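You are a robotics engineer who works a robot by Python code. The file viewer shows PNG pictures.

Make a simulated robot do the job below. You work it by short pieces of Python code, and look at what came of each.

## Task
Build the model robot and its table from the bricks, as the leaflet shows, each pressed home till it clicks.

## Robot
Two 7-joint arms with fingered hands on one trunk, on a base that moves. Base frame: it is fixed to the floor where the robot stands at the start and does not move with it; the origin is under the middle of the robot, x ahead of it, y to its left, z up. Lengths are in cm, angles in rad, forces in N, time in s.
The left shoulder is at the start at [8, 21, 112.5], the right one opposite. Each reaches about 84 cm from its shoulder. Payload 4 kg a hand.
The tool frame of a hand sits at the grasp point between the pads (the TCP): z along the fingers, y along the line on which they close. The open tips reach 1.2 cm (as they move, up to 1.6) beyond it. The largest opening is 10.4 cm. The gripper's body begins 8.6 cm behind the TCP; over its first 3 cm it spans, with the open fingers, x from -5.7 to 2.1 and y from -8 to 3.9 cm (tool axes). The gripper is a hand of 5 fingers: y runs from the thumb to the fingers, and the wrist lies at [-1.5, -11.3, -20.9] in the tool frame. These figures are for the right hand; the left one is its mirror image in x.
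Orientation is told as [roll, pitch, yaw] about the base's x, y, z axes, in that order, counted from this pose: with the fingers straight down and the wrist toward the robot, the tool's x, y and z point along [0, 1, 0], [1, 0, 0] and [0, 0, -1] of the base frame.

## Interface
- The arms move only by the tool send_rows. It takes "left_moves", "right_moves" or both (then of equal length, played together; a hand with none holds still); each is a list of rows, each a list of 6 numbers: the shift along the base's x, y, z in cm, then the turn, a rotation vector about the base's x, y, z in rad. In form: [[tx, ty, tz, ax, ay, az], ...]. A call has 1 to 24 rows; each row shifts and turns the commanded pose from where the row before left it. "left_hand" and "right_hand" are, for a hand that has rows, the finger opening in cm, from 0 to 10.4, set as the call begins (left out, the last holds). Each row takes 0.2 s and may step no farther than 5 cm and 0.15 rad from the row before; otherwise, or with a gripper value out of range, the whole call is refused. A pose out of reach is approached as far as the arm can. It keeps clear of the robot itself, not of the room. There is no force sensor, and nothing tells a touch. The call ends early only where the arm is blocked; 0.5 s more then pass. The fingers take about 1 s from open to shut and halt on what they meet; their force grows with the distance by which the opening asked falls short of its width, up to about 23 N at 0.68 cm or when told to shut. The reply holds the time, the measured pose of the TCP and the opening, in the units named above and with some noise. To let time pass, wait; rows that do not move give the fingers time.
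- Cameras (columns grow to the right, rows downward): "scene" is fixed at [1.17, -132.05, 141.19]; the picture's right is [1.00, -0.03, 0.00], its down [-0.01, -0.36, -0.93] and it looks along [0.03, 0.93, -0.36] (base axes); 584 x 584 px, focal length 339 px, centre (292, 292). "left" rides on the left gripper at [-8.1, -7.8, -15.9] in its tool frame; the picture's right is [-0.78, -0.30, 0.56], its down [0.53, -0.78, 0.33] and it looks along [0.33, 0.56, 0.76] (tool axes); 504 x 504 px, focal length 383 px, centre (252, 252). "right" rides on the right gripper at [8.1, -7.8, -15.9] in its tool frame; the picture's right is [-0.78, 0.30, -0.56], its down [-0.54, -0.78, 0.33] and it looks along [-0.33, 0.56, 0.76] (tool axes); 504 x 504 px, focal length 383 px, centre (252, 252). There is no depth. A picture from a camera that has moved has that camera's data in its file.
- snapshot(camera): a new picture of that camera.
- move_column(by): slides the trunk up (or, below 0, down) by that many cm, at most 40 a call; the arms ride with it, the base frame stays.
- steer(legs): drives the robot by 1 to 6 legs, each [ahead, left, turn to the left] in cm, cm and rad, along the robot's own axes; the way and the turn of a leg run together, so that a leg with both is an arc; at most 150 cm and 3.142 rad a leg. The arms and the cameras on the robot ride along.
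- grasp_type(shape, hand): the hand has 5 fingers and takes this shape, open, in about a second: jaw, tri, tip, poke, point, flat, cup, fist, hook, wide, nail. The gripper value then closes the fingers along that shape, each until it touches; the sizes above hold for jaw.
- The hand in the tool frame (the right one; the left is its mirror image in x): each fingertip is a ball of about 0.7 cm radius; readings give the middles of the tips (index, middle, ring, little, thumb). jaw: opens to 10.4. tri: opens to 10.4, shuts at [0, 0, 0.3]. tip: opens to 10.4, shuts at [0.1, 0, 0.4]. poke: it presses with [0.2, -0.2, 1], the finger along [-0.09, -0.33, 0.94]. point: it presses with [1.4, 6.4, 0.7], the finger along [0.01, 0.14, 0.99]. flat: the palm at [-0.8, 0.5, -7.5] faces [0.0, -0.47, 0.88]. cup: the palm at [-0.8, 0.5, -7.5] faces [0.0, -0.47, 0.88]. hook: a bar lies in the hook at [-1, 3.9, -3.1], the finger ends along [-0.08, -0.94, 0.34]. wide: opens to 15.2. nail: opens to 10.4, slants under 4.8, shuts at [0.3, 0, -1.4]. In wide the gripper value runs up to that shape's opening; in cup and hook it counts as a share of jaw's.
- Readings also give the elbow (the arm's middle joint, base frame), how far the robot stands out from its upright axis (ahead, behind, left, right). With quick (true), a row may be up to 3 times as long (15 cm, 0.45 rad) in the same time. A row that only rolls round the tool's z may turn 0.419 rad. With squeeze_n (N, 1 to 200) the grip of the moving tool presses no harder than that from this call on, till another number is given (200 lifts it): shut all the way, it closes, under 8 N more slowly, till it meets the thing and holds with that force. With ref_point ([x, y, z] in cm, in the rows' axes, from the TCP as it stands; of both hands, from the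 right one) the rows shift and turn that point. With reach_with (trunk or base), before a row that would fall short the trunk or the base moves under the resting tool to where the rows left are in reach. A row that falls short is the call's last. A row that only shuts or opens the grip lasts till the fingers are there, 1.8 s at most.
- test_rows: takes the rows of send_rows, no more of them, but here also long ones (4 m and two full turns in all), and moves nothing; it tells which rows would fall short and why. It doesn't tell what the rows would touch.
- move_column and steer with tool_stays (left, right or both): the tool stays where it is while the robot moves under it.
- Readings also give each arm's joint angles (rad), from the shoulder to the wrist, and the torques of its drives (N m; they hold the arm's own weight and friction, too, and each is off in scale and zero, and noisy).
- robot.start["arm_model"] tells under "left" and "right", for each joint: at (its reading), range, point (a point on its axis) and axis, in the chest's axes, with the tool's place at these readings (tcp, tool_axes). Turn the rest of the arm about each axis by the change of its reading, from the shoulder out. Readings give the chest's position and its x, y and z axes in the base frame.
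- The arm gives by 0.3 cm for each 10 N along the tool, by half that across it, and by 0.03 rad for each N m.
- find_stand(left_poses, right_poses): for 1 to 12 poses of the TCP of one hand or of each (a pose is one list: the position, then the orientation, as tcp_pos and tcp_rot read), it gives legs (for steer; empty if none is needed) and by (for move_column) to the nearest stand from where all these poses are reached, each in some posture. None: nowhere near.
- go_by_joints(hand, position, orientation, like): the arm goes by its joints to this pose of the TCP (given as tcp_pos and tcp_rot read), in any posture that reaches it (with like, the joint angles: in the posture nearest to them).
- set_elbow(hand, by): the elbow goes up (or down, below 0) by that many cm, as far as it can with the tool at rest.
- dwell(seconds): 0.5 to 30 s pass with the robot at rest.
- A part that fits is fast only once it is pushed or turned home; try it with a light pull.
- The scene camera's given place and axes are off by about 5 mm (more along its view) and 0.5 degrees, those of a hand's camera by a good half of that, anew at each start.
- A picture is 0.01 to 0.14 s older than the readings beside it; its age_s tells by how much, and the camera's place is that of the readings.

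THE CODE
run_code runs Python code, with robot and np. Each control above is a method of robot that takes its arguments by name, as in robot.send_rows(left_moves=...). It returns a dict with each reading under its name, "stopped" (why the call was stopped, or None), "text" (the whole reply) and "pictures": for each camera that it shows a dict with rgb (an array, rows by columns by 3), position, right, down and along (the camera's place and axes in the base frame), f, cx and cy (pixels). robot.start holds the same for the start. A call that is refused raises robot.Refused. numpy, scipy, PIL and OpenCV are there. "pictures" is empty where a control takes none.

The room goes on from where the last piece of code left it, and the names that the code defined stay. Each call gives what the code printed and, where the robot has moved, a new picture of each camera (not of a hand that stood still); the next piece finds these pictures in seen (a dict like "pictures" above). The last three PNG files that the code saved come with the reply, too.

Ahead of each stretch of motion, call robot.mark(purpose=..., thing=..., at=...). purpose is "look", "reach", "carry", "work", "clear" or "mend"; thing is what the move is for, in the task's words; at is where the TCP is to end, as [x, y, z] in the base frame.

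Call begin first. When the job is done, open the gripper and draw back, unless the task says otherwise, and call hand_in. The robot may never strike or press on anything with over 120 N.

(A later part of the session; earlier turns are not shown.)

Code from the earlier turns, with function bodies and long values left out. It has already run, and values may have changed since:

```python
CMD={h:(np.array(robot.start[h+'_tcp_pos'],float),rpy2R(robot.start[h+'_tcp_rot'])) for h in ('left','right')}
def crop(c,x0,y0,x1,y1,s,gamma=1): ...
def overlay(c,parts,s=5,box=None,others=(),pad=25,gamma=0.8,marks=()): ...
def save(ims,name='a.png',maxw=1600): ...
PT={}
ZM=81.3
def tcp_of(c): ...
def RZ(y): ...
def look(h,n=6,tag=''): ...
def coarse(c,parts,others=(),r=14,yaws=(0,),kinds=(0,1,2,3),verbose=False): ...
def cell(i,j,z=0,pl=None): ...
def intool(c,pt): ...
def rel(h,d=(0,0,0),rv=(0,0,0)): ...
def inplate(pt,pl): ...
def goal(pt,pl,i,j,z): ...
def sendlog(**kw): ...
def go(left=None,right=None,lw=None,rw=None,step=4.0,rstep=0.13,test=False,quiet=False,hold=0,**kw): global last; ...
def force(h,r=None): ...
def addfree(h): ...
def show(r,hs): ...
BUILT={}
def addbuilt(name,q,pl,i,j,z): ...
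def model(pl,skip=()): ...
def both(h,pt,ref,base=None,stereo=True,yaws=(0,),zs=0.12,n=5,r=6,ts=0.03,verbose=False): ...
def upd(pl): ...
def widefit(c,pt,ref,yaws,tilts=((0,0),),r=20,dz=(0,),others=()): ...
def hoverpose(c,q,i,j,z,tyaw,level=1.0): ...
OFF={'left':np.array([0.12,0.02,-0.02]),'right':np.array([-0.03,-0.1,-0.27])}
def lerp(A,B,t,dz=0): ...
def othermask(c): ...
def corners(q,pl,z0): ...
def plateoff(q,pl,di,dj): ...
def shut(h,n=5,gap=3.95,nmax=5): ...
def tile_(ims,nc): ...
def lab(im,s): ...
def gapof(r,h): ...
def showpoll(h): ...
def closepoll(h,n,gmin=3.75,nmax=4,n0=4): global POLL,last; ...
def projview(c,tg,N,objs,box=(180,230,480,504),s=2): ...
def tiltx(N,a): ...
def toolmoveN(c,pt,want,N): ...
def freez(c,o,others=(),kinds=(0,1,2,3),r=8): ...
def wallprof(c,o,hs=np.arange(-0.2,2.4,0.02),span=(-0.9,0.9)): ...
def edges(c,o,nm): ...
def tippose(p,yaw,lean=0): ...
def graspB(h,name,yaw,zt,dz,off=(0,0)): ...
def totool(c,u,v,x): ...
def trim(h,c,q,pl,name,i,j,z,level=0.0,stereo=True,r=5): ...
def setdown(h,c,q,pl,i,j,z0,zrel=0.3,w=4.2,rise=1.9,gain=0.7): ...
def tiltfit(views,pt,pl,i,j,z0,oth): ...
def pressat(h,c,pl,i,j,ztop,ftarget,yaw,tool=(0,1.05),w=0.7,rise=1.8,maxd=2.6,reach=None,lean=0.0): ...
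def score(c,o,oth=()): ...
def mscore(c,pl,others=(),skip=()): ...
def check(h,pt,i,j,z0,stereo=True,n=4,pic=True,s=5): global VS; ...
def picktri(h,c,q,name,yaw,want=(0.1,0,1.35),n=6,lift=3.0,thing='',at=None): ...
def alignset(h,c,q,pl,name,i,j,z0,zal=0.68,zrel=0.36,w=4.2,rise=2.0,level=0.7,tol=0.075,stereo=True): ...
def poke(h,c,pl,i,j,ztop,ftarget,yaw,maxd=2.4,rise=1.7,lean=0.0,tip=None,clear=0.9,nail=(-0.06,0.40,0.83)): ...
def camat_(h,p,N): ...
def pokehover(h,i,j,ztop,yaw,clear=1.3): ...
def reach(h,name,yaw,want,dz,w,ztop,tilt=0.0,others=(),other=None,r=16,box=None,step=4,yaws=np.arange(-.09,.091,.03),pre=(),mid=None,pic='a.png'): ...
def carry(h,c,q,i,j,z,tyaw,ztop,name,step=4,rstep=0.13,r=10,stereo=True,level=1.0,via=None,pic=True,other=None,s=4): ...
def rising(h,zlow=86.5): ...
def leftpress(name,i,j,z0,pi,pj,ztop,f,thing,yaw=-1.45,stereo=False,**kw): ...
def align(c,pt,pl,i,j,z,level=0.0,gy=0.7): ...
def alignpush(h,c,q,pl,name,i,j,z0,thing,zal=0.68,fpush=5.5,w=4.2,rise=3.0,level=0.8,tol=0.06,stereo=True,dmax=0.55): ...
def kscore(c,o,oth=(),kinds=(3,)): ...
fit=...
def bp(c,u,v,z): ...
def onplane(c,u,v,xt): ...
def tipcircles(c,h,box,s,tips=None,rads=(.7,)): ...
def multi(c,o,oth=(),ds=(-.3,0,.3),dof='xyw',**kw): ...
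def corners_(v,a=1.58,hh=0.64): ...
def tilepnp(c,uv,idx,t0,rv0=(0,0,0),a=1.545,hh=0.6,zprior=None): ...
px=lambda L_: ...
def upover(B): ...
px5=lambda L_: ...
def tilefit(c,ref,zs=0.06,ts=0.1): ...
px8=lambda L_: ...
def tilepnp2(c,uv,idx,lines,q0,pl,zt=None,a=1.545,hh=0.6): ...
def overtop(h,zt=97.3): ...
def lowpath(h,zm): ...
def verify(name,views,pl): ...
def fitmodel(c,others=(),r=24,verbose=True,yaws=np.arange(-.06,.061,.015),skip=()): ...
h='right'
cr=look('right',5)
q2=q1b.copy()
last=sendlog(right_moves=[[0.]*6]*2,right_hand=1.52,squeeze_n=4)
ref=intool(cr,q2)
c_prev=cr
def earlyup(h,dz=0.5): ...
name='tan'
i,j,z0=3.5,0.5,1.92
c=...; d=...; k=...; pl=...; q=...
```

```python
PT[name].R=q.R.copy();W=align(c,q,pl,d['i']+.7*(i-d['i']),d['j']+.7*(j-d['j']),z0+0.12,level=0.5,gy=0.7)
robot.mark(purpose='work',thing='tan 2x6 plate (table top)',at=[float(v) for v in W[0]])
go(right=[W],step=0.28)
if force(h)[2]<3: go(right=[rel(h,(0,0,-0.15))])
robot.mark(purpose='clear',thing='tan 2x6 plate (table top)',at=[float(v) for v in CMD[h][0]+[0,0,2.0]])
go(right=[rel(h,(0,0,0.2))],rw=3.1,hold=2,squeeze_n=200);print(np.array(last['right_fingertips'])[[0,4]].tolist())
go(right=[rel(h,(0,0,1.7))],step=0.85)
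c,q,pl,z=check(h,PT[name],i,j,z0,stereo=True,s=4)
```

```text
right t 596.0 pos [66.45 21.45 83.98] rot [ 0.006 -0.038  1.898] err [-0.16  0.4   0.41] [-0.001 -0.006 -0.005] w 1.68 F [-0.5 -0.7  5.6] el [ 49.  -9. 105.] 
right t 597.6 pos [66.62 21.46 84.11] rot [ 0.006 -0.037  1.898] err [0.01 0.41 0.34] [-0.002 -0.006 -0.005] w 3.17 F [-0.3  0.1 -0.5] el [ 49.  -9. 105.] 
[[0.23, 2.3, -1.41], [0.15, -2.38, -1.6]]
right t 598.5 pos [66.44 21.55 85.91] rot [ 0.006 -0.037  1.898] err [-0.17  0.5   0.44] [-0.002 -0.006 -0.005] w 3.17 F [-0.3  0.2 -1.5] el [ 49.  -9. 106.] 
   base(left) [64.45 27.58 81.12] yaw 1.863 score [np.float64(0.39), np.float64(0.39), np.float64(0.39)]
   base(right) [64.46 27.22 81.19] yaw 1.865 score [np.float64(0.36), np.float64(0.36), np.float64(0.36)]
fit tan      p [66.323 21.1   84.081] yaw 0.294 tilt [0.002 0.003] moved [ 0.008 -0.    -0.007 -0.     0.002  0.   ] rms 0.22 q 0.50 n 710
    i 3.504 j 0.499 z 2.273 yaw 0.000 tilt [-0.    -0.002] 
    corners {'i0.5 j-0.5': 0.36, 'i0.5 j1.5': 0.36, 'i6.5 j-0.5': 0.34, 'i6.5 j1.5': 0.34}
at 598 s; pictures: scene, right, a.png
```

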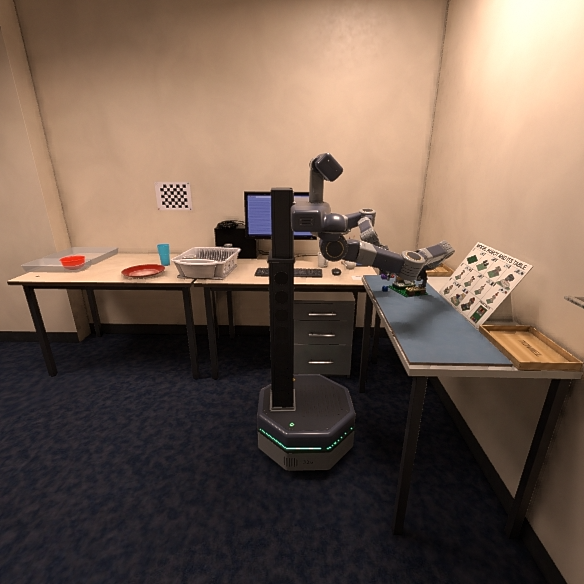

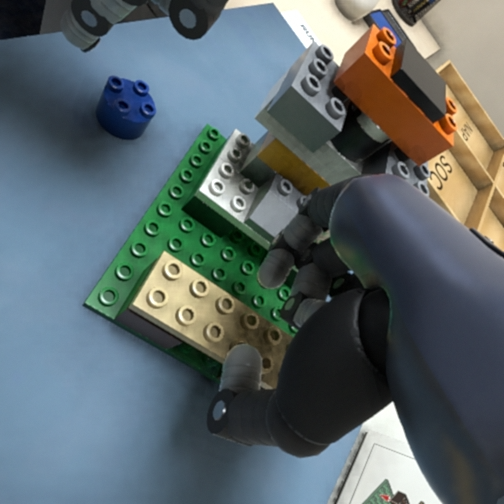

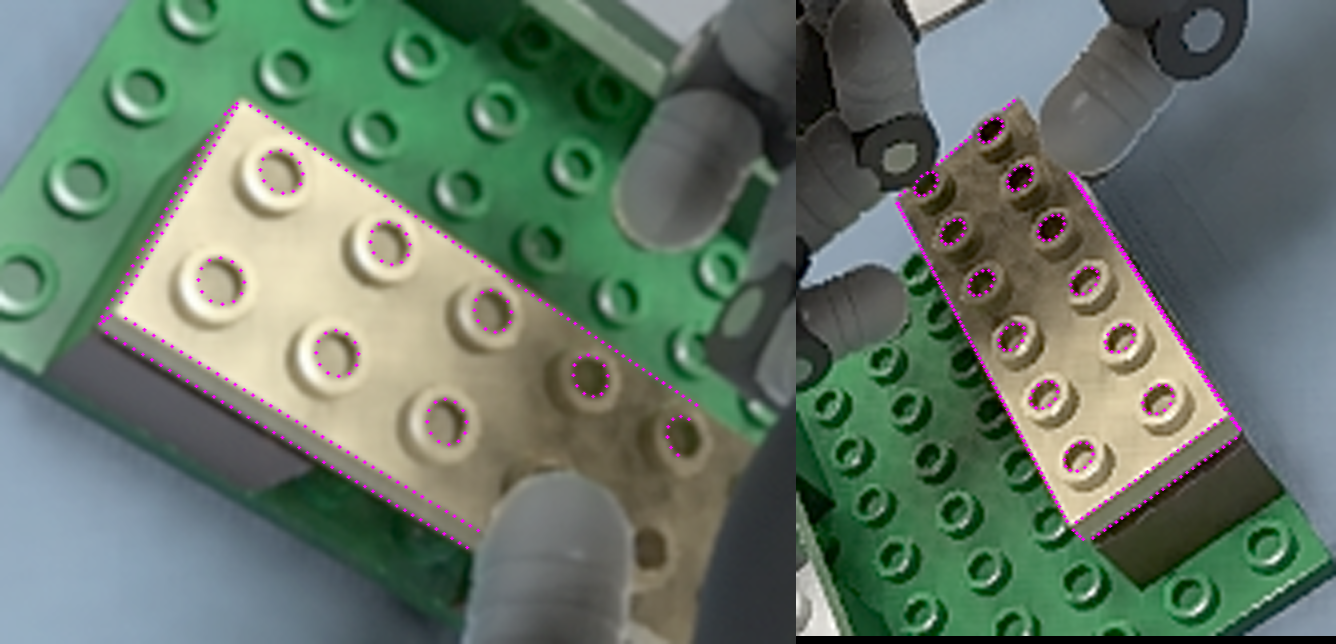

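```python
STAND2=(np.array([68.0,2.5,87.5])+OFF['right'],RZ(1.5));Lc=CMD['left'];qa=q.copy()
H=pokehover('left',3.56,0.5,2.56+0.35,0.29,clear=1.4)
robot.mark(purpose='work',thing='tan 2x6 plate (table top)',at=[float(v) for v in cell(3.5,0.5,2.56+0.9)])
go(right=[rel('right',(0.4,-1.5,1.2)),lerp(CMD['right'],STAND2,0.6,1.5),STAND2,STAND2],left=[Lc,Lc,(H[0]+[-3.5,0.3,1.5],H[1]),H],step=2.6,hold=1)
addbuilt('tan',qa,pl,3.5,0.5,1.92+0.35);cl=look('left',6);pll=fitmodel(cl);upd(pll);del BUILT['tan']
save([overlay(cl,[pll,goal(qa,pll,3.5,.5,2.27)]+model(pll),4,(200,200,400,490),gamma=.6)],'b.png',2000)
poke('left',cl,pll,3.56,0.5,2.56+0.35,26,0.29,clear=0.8,maxd=2.6)
c,q,pl,z=check('left',PT['tan'],3.5,0.5,1.92,stereo=True,s=5)
```

```text
left t 601.3 pos [66.06 21.2  87.31] rot [ 0.    -0.003  0.285] err [-0.01  0.04 -0.01] [ 0.001 -0.003 -0.005] w 0.0 F [ 1.  -0.1 -1. ] el [ 47.  48. 113.] 
right t 601.3 pos [67.99  2.48 87.66] rot [0.001 0.001 1.5  ] err [-0.14  0.28  0.43] [-0.001  0.001 -0.   ] w 3.17 F [-0.   0.3 -1. ] el [ 43. -24. 105.] 
   base(left) [64.43 27.54 81.13] yaw 1.866 score [np.float64(0.3), np.float64(0.38), np.float64(0.3)]
   tip [-0.32, -0.02, 0.27]
    (0.55, 85.74, [1.3, 0.2, 14.9], [-0.29, -0.24, 0.14])
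    (1.18, 85.51, [1.9, 0.8, 21.9], [-0.25, -0.3, 0.3])
    (1.46, 85.5, [2.0, 2.3, 24.1], [-0.36, -0.24, 0.18])
    (1.66, 85.48, [1.9, 2.0, 25.9], [-0.34, -0.34, 0.2])
    (1.86, 85.35, [-0.3, 2.0, 30.1], [-0.33, -0.18, 0.22])
left t 607.3 pos [65.97 21.42 87.04] rot [-0.002 -0.002  0.286] err [-0.09 -0.05 -0.03] [-0.001 -0.004 -0.005] w 0.0 F [ 1.1 -0.2 -1.2] el [ 48.  48. 113.] 
   base(right) [64.77 27.63 81.26] yaw 1.905 score [np.float64(0.35), np.float64(0.35), np.float64(0.35)]
   base(left) [64.85 27.83 81.31] yaw 1.904 score [np.float64(0.4), np.float64(0.4), np.float64(0.4)]
fit tan      p [66.942 21.786 83.825] yaw 0.334 tilt [ 0.001 -0.004] moved [-0.    -0.004 -0.004  0.004  0.     0.001] rms 0.23 q 0.44 n 751
    i 3.499 j 0.499 z 1.916 yaw 0.001 tilt [-0.004  0.001] 
    corners {'i0.5 j-0.5': -0.02, 'i0.5 j1.5': -0.0, 'i6.5 j-0.5': -0.01, 'i6.5 j1.5': 0.01}
at 607 s; pictures: scene, right, left, b.png, a.png
```

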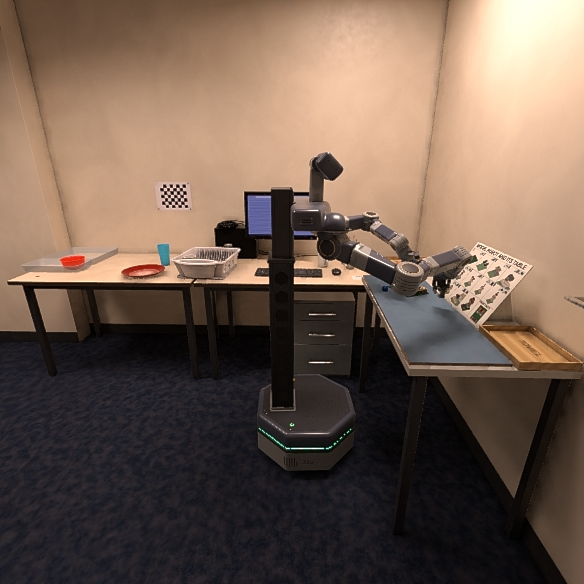

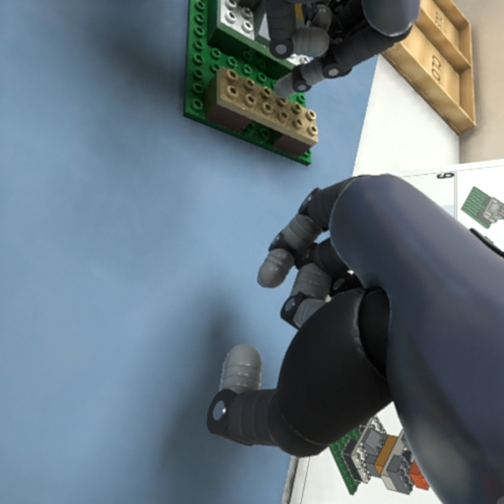

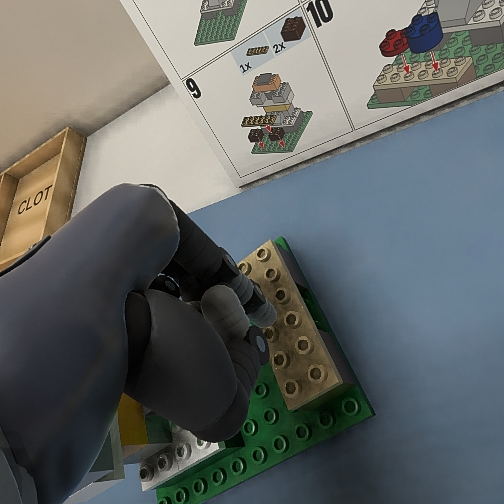

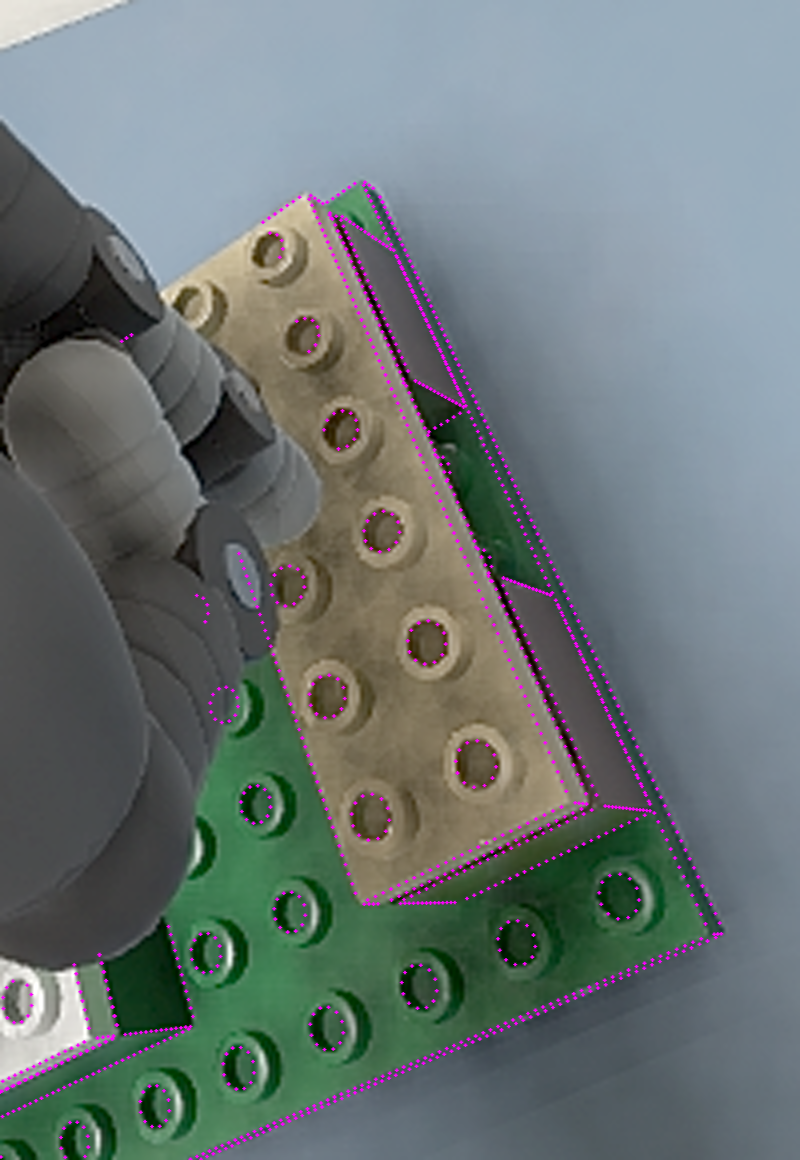

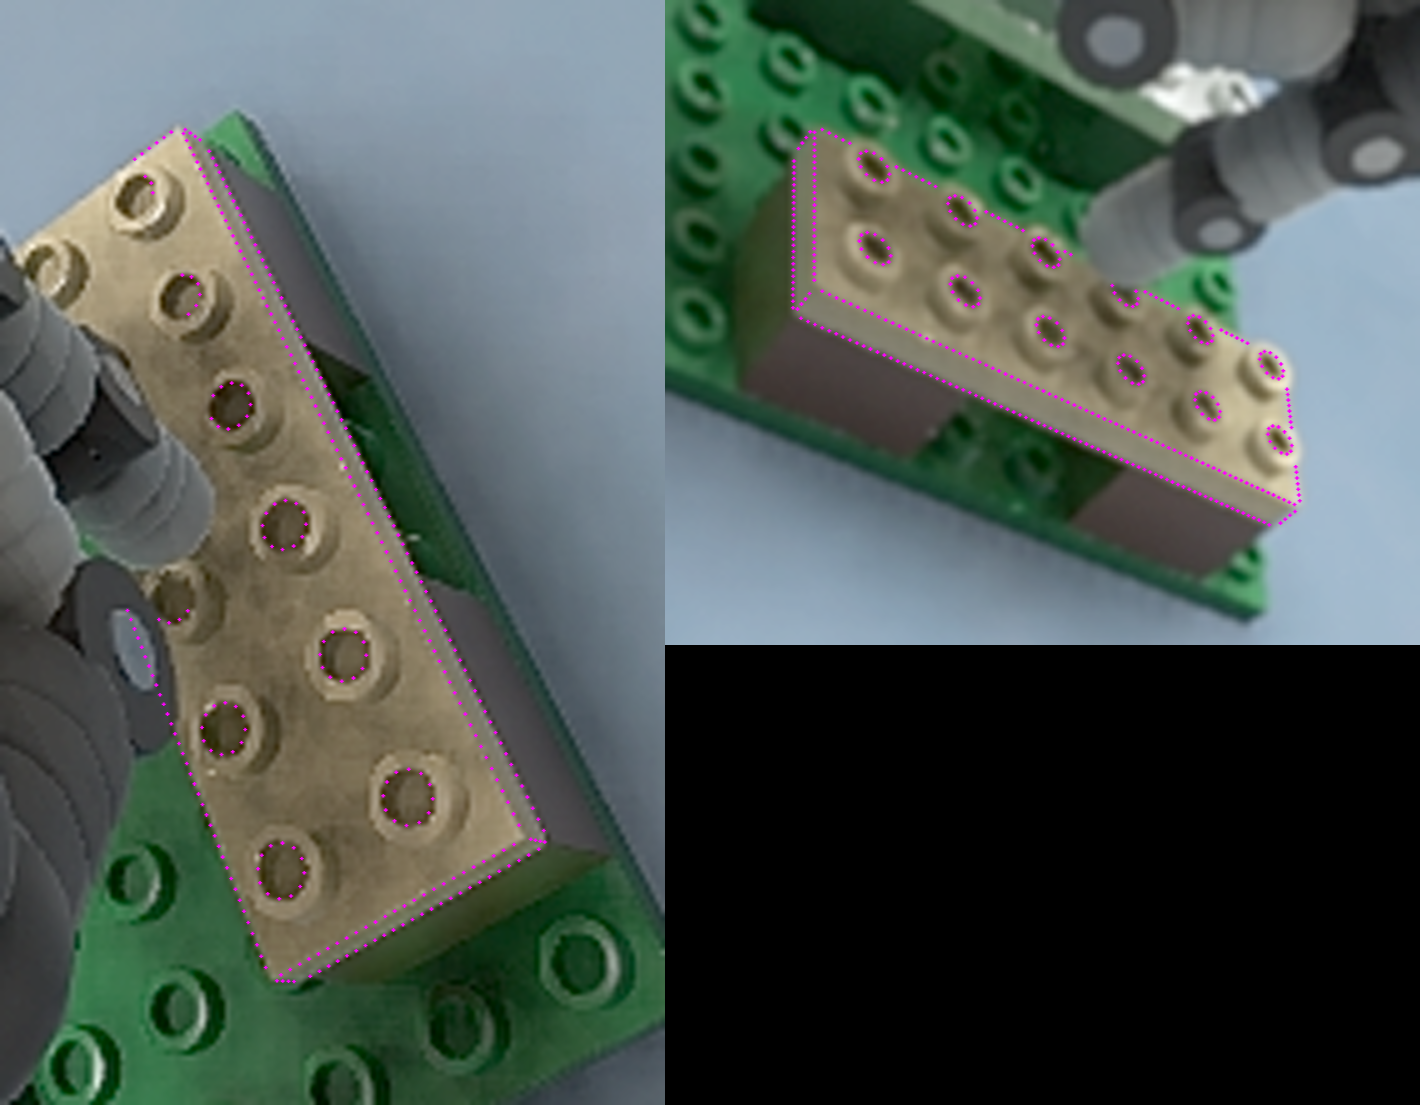

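```python
addbuilt('tan',q,pl,3.5,0.5,1.92);h='left'
o=PT['red'];robot.mark(purpose='reach',thing='red round plate',at=[float(v) for v in o.p+[0,0,-0.6]])
N=tiltx(RZ(-0.495),-0.04);B=(o.p+[0,-0.3,6.3]+OFF['left'],N);A=CMD['left'];wp=[]
for t,z_,tr in ((0.0,92.0,0.05),(0.08,96.8,0.2),(0.3,98.3,0.45),(0.6,98.3,0.7),(0.88,95.0,0.9),(0.99,90.0,1.0)):
    w=lerp(A,B,t);w[0][2]=z_;w[0][0]-=1.5*np.sin(np.pi*t);wp.append((w[0],lerp(A,B,tr)[1]))
go(left=wp+[B],step=3.6,hold=1)
cl=look('left',6);ql=o.copy();coarse(cl,ql,(),20,np.arange(-.4,.41,.05));fit(cl,ql,(),dof='xyw',rngs=(3,2,1.5,1.2,1.2));print(intool(cl,ql)[0]);PT['red']=ql.copy()
qp=PT['purple'].copy();coarse(cl,qp,(),12,np.arange(-.06,.061,.03));fit(cl,qp,(),dof='xyw',rngs=(3,2,1.5,1.2,1.2))
save([overlay(cl,[ql,qp],3,(0,100,504,504),gamma=.7)],'a.png',2000)
```

```text
left t 611.3 pos [62.89 48.86 87.41] rot [-0.004 -0.039 -0.498] err [-0.12 -0.22 -0.17] [-0.003  0.003 -0.003] w 0.0 F [-0.1 -0.2 -0.2] el [ 24.  64. 105.] 
fit red      p [63.156 50.069 81.301] yaw -1.321 tilt [0. 0.] moved [0.029 0.017 0.008] rms 0.29 q 0.45 n 121
[ 1.213 -0.545  6.143]
fit purple   p [58.267 47.482 81.301] yaw -1.601 tilt [0. 0.] moved [0.025 0.016 0.003] rms 0.31 q 0.34 n 241
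at 611 s; pictures: scene, left, a.png
```

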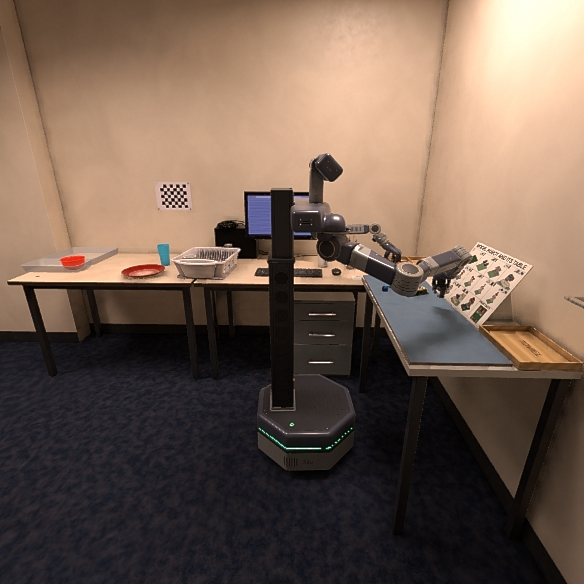

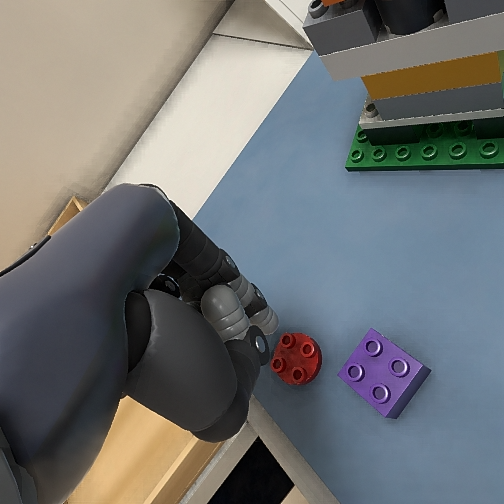

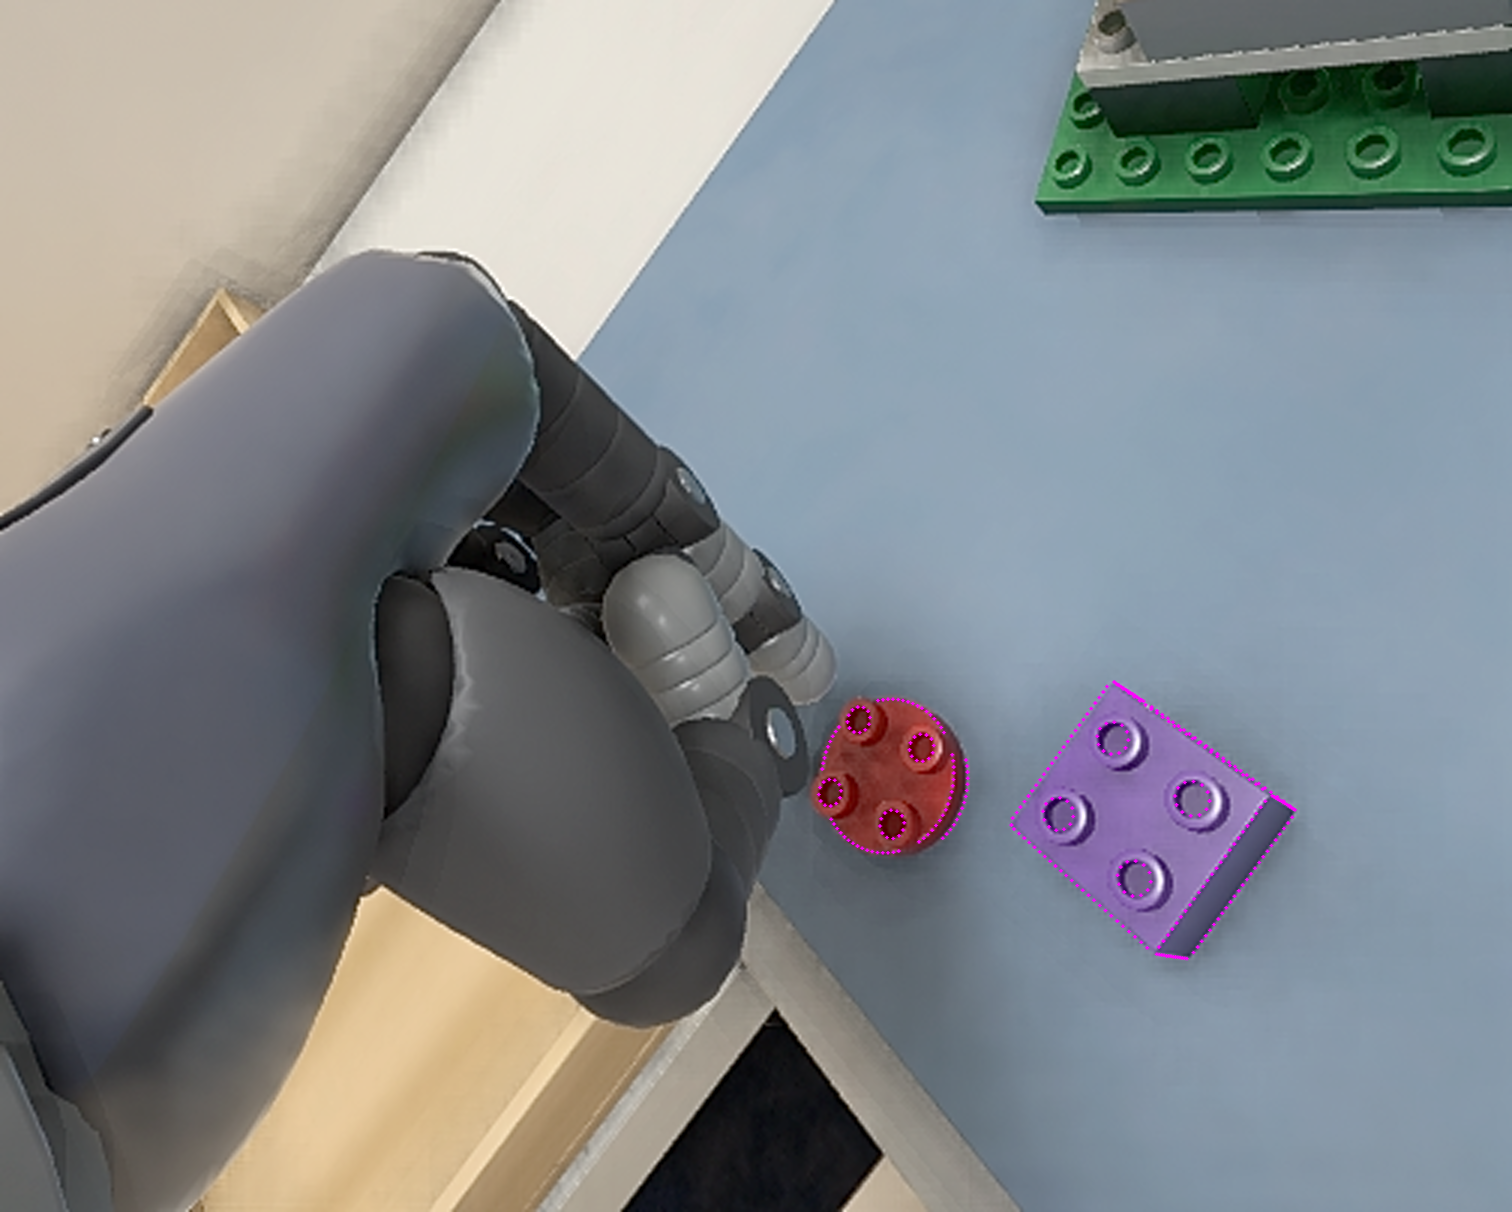

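```python
import inspect
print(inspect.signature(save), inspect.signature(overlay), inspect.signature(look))
cl=look('left',4)
save([crop(cl,0,0,504,504,3,gamma=.75)],'a.png',2000)
sc=robot.snapshot(camera='scene')['pictures']['scene']
save([crop(sc,380,120,584,300,8,gamma=.8)],'b.png',2000)
print(tcp_of(cl), last['left_fingertips'])
print(PT['red'].p if 'red' in PT else PT.keys())
print(PT.keys())
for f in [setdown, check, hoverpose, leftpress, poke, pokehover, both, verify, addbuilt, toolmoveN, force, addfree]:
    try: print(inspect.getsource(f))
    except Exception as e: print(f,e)
```

```text
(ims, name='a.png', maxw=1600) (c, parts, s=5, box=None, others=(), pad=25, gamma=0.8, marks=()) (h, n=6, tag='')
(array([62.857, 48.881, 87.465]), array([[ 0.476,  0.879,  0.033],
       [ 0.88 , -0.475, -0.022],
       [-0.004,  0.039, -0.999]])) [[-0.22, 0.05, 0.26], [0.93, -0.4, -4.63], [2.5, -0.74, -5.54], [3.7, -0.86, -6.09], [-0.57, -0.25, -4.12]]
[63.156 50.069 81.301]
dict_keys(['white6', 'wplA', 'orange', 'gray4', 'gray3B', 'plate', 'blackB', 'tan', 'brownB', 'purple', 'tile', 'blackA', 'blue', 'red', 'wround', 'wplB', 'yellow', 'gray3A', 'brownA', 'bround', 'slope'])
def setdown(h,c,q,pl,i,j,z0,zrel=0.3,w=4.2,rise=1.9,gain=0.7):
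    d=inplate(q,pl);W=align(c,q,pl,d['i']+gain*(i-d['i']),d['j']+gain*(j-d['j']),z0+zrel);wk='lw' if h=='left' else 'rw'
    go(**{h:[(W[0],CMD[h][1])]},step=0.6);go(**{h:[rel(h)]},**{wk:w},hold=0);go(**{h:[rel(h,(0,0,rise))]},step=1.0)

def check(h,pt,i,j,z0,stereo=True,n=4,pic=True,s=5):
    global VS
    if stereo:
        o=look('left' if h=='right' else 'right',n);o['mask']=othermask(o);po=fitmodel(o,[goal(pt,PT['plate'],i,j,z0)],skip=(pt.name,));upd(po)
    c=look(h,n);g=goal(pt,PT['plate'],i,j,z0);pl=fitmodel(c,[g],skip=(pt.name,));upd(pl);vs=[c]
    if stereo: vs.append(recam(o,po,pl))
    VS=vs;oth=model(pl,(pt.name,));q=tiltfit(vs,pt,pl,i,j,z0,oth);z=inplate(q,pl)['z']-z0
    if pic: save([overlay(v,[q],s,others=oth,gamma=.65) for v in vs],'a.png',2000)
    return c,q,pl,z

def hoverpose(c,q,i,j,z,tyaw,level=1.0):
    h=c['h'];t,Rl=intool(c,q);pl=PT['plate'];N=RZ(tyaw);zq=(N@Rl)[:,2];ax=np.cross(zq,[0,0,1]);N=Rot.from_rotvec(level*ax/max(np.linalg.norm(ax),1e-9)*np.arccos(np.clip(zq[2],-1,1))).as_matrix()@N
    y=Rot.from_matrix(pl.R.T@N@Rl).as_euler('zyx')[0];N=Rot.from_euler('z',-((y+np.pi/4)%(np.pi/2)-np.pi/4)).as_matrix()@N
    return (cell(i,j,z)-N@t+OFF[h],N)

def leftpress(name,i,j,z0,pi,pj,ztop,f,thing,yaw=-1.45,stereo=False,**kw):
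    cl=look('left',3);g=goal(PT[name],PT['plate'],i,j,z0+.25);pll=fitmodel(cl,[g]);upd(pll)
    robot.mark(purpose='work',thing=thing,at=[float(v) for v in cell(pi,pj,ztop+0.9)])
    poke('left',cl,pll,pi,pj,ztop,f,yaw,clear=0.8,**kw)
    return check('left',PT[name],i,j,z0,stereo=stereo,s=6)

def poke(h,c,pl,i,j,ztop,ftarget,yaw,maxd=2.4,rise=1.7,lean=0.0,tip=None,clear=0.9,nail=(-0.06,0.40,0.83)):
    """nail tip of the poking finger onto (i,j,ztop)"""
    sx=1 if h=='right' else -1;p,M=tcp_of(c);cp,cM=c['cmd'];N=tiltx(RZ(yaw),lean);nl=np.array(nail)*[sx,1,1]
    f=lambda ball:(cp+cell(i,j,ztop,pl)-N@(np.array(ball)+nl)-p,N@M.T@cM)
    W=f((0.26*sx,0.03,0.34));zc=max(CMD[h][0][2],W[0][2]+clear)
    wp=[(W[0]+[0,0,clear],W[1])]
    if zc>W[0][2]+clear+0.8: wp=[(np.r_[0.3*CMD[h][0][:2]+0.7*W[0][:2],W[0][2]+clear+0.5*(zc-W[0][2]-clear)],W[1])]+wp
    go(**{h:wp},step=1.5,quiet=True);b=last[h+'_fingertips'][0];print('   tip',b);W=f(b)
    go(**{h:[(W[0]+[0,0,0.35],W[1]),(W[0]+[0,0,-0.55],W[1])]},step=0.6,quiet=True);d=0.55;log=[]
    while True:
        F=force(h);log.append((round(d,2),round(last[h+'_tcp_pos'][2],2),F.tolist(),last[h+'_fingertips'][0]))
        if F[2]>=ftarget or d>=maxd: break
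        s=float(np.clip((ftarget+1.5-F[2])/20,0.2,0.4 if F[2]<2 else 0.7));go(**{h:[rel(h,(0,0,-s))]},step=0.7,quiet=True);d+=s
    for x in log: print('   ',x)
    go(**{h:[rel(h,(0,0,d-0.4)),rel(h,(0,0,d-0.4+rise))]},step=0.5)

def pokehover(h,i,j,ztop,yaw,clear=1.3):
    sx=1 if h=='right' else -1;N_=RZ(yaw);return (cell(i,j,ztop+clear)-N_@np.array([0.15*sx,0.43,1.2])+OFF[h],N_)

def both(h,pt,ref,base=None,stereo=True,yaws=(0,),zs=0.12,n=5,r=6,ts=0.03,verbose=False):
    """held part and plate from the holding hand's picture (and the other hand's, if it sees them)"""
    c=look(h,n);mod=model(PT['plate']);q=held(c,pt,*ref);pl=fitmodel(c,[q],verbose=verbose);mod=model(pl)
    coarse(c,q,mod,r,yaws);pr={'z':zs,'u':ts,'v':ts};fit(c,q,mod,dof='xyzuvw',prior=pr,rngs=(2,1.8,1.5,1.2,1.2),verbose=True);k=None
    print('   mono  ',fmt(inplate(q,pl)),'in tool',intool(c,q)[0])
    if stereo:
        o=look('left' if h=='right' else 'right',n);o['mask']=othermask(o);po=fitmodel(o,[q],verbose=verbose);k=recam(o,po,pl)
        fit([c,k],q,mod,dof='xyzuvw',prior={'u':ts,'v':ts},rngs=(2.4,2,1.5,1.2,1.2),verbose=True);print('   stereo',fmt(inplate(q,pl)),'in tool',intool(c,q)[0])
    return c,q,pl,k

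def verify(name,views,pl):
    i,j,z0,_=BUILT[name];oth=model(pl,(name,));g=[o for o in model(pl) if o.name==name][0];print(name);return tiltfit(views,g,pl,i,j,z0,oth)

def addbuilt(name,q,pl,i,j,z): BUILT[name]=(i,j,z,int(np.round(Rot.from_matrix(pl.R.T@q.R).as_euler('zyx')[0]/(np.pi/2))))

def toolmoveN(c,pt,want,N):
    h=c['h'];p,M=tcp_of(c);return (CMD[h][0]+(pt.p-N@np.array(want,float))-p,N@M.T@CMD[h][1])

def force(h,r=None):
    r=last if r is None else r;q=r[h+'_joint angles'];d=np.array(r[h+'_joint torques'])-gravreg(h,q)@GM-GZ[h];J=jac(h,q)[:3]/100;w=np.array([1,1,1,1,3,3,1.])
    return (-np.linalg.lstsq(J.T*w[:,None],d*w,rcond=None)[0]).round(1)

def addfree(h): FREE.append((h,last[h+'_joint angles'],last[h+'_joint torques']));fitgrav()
at 611 s; pictures: a.png, b.png
```

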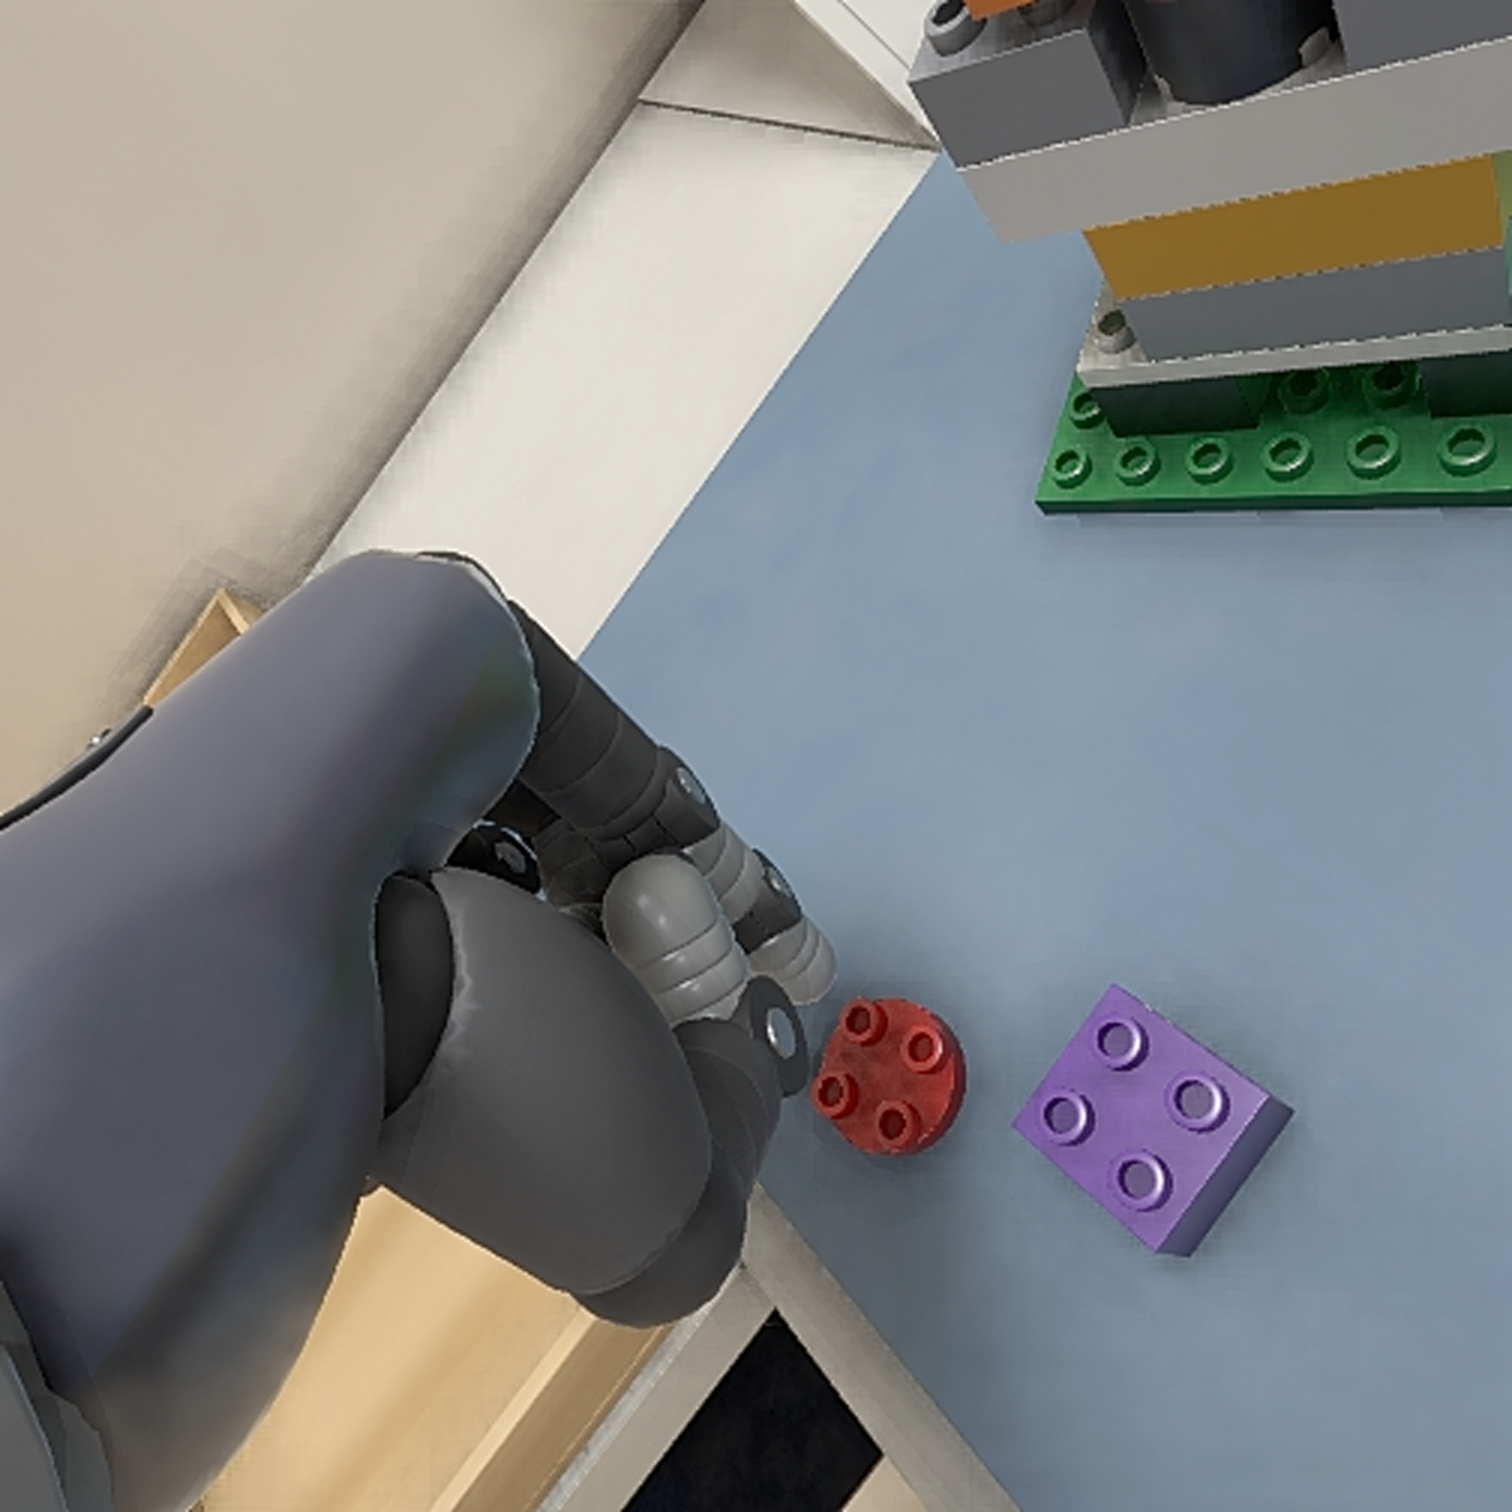

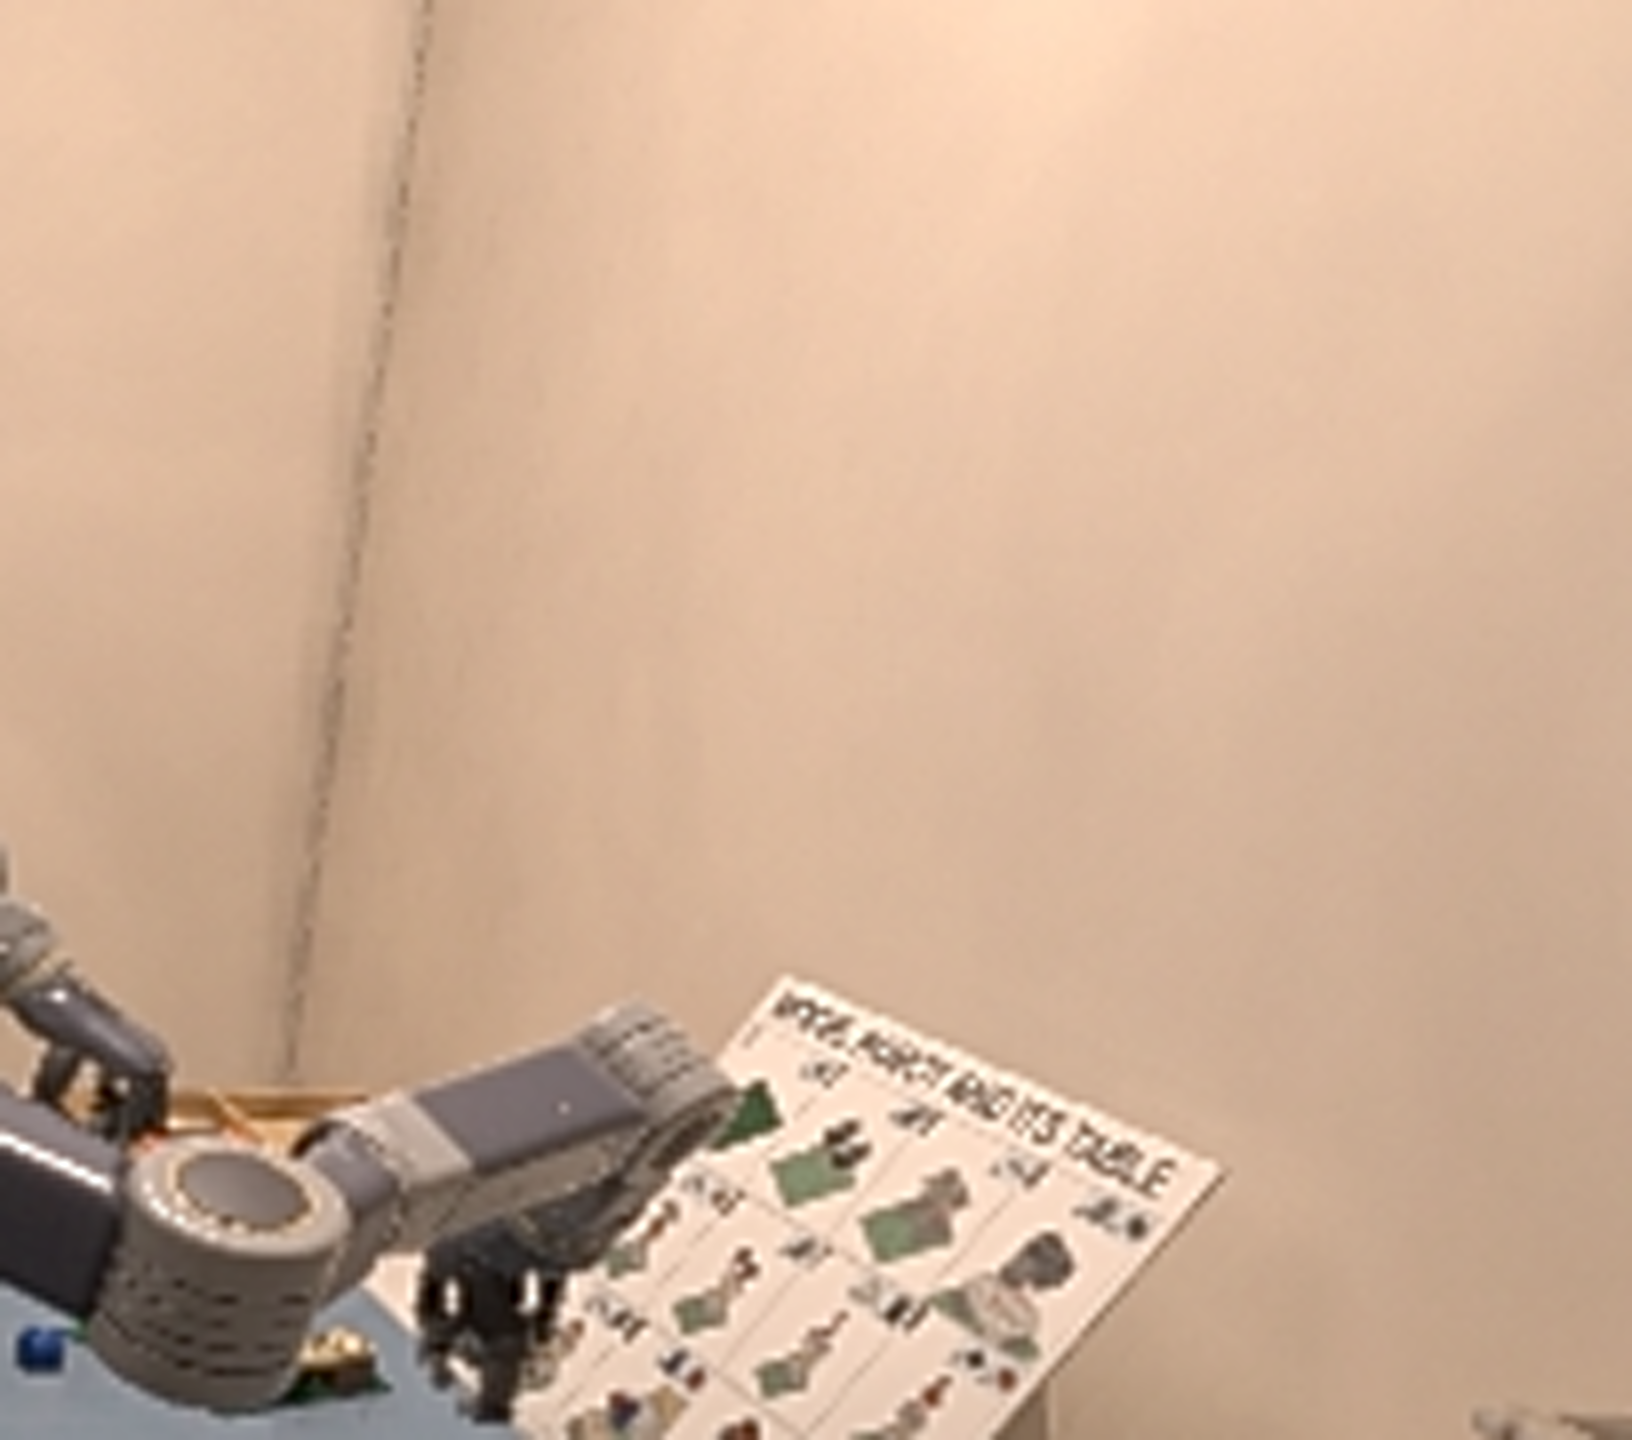

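```python
print(ZM)
for nm,(u,v) in dict(mat1=(760,1185),mat2=(1020,1510),matfar1=(940,150),matfar2=(582,655),tb1=(545,1508),tb2=(672,1332)).items():
    print(nm,bp(cl,u/3,v/3,ZM).round(2))
for z in (ZM+1,ZM+2,ZM+3,ZM+4,ZM+5):
    print(z,[bp(cl,u/3,v/3,z).round(2) for (u,v) in ((222,590),(150,695),(270,612),(455,1508),(600,1310),(430,1508),(575,1302))])
save([crop(cl,30,170,130,270,9,gamma=.75),crop(cl,50,380,290,504,4,gamma=.75)],'a.png',2000)
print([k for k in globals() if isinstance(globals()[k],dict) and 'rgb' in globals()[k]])
```

```text
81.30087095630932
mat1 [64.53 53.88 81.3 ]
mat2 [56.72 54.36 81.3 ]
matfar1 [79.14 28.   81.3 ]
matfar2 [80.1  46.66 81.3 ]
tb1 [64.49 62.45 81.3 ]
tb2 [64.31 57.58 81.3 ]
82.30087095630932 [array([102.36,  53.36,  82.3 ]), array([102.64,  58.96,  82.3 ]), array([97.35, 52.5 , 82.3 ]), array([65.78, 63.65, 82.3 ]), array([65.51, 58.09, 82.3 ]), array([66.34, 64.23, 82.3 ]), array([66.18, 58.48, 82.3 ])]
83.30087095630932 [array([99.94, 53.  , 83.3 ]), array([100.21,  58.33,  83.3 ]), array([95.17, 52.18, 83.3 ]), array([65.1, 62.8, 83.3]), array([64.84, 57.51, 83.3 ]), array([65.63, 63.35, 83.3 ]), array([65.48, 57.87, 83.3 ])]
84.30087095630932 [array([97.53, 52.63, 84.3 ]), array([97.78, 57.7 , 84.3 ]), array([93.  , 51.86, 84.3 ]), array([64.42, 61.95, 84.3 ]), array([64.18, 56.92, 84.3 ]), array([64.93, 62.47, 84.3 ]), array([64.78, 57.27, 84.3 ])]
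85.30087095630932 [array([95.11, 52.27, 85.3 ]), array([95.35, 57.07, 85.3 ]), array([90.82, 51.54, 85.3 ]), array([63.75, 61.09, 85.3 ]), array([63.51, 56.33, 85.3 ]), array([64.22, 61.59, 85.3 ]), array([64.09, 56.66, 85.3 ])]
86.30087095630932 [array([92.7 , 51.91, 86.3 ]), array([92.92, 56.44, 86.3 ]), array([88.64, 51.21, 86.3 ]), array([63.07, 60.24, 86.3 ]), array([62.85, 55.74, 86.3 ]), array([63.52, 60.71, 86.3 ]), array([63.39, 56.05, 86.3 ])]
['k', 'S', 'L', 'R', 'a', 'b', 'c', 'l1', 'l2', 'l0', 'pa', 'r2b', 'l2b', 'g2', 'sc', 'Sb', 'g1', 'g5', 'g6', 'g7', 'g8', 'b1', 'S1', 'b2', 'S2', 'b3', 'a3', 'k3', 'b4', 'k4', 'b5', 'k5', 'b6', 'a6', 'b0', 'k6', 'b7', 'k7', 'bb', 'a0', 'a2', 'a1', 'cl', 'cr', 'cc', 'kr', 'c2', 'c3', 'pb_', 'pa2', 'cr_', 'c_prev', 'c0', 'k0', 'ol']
at 611 s; pictures: a.png
```

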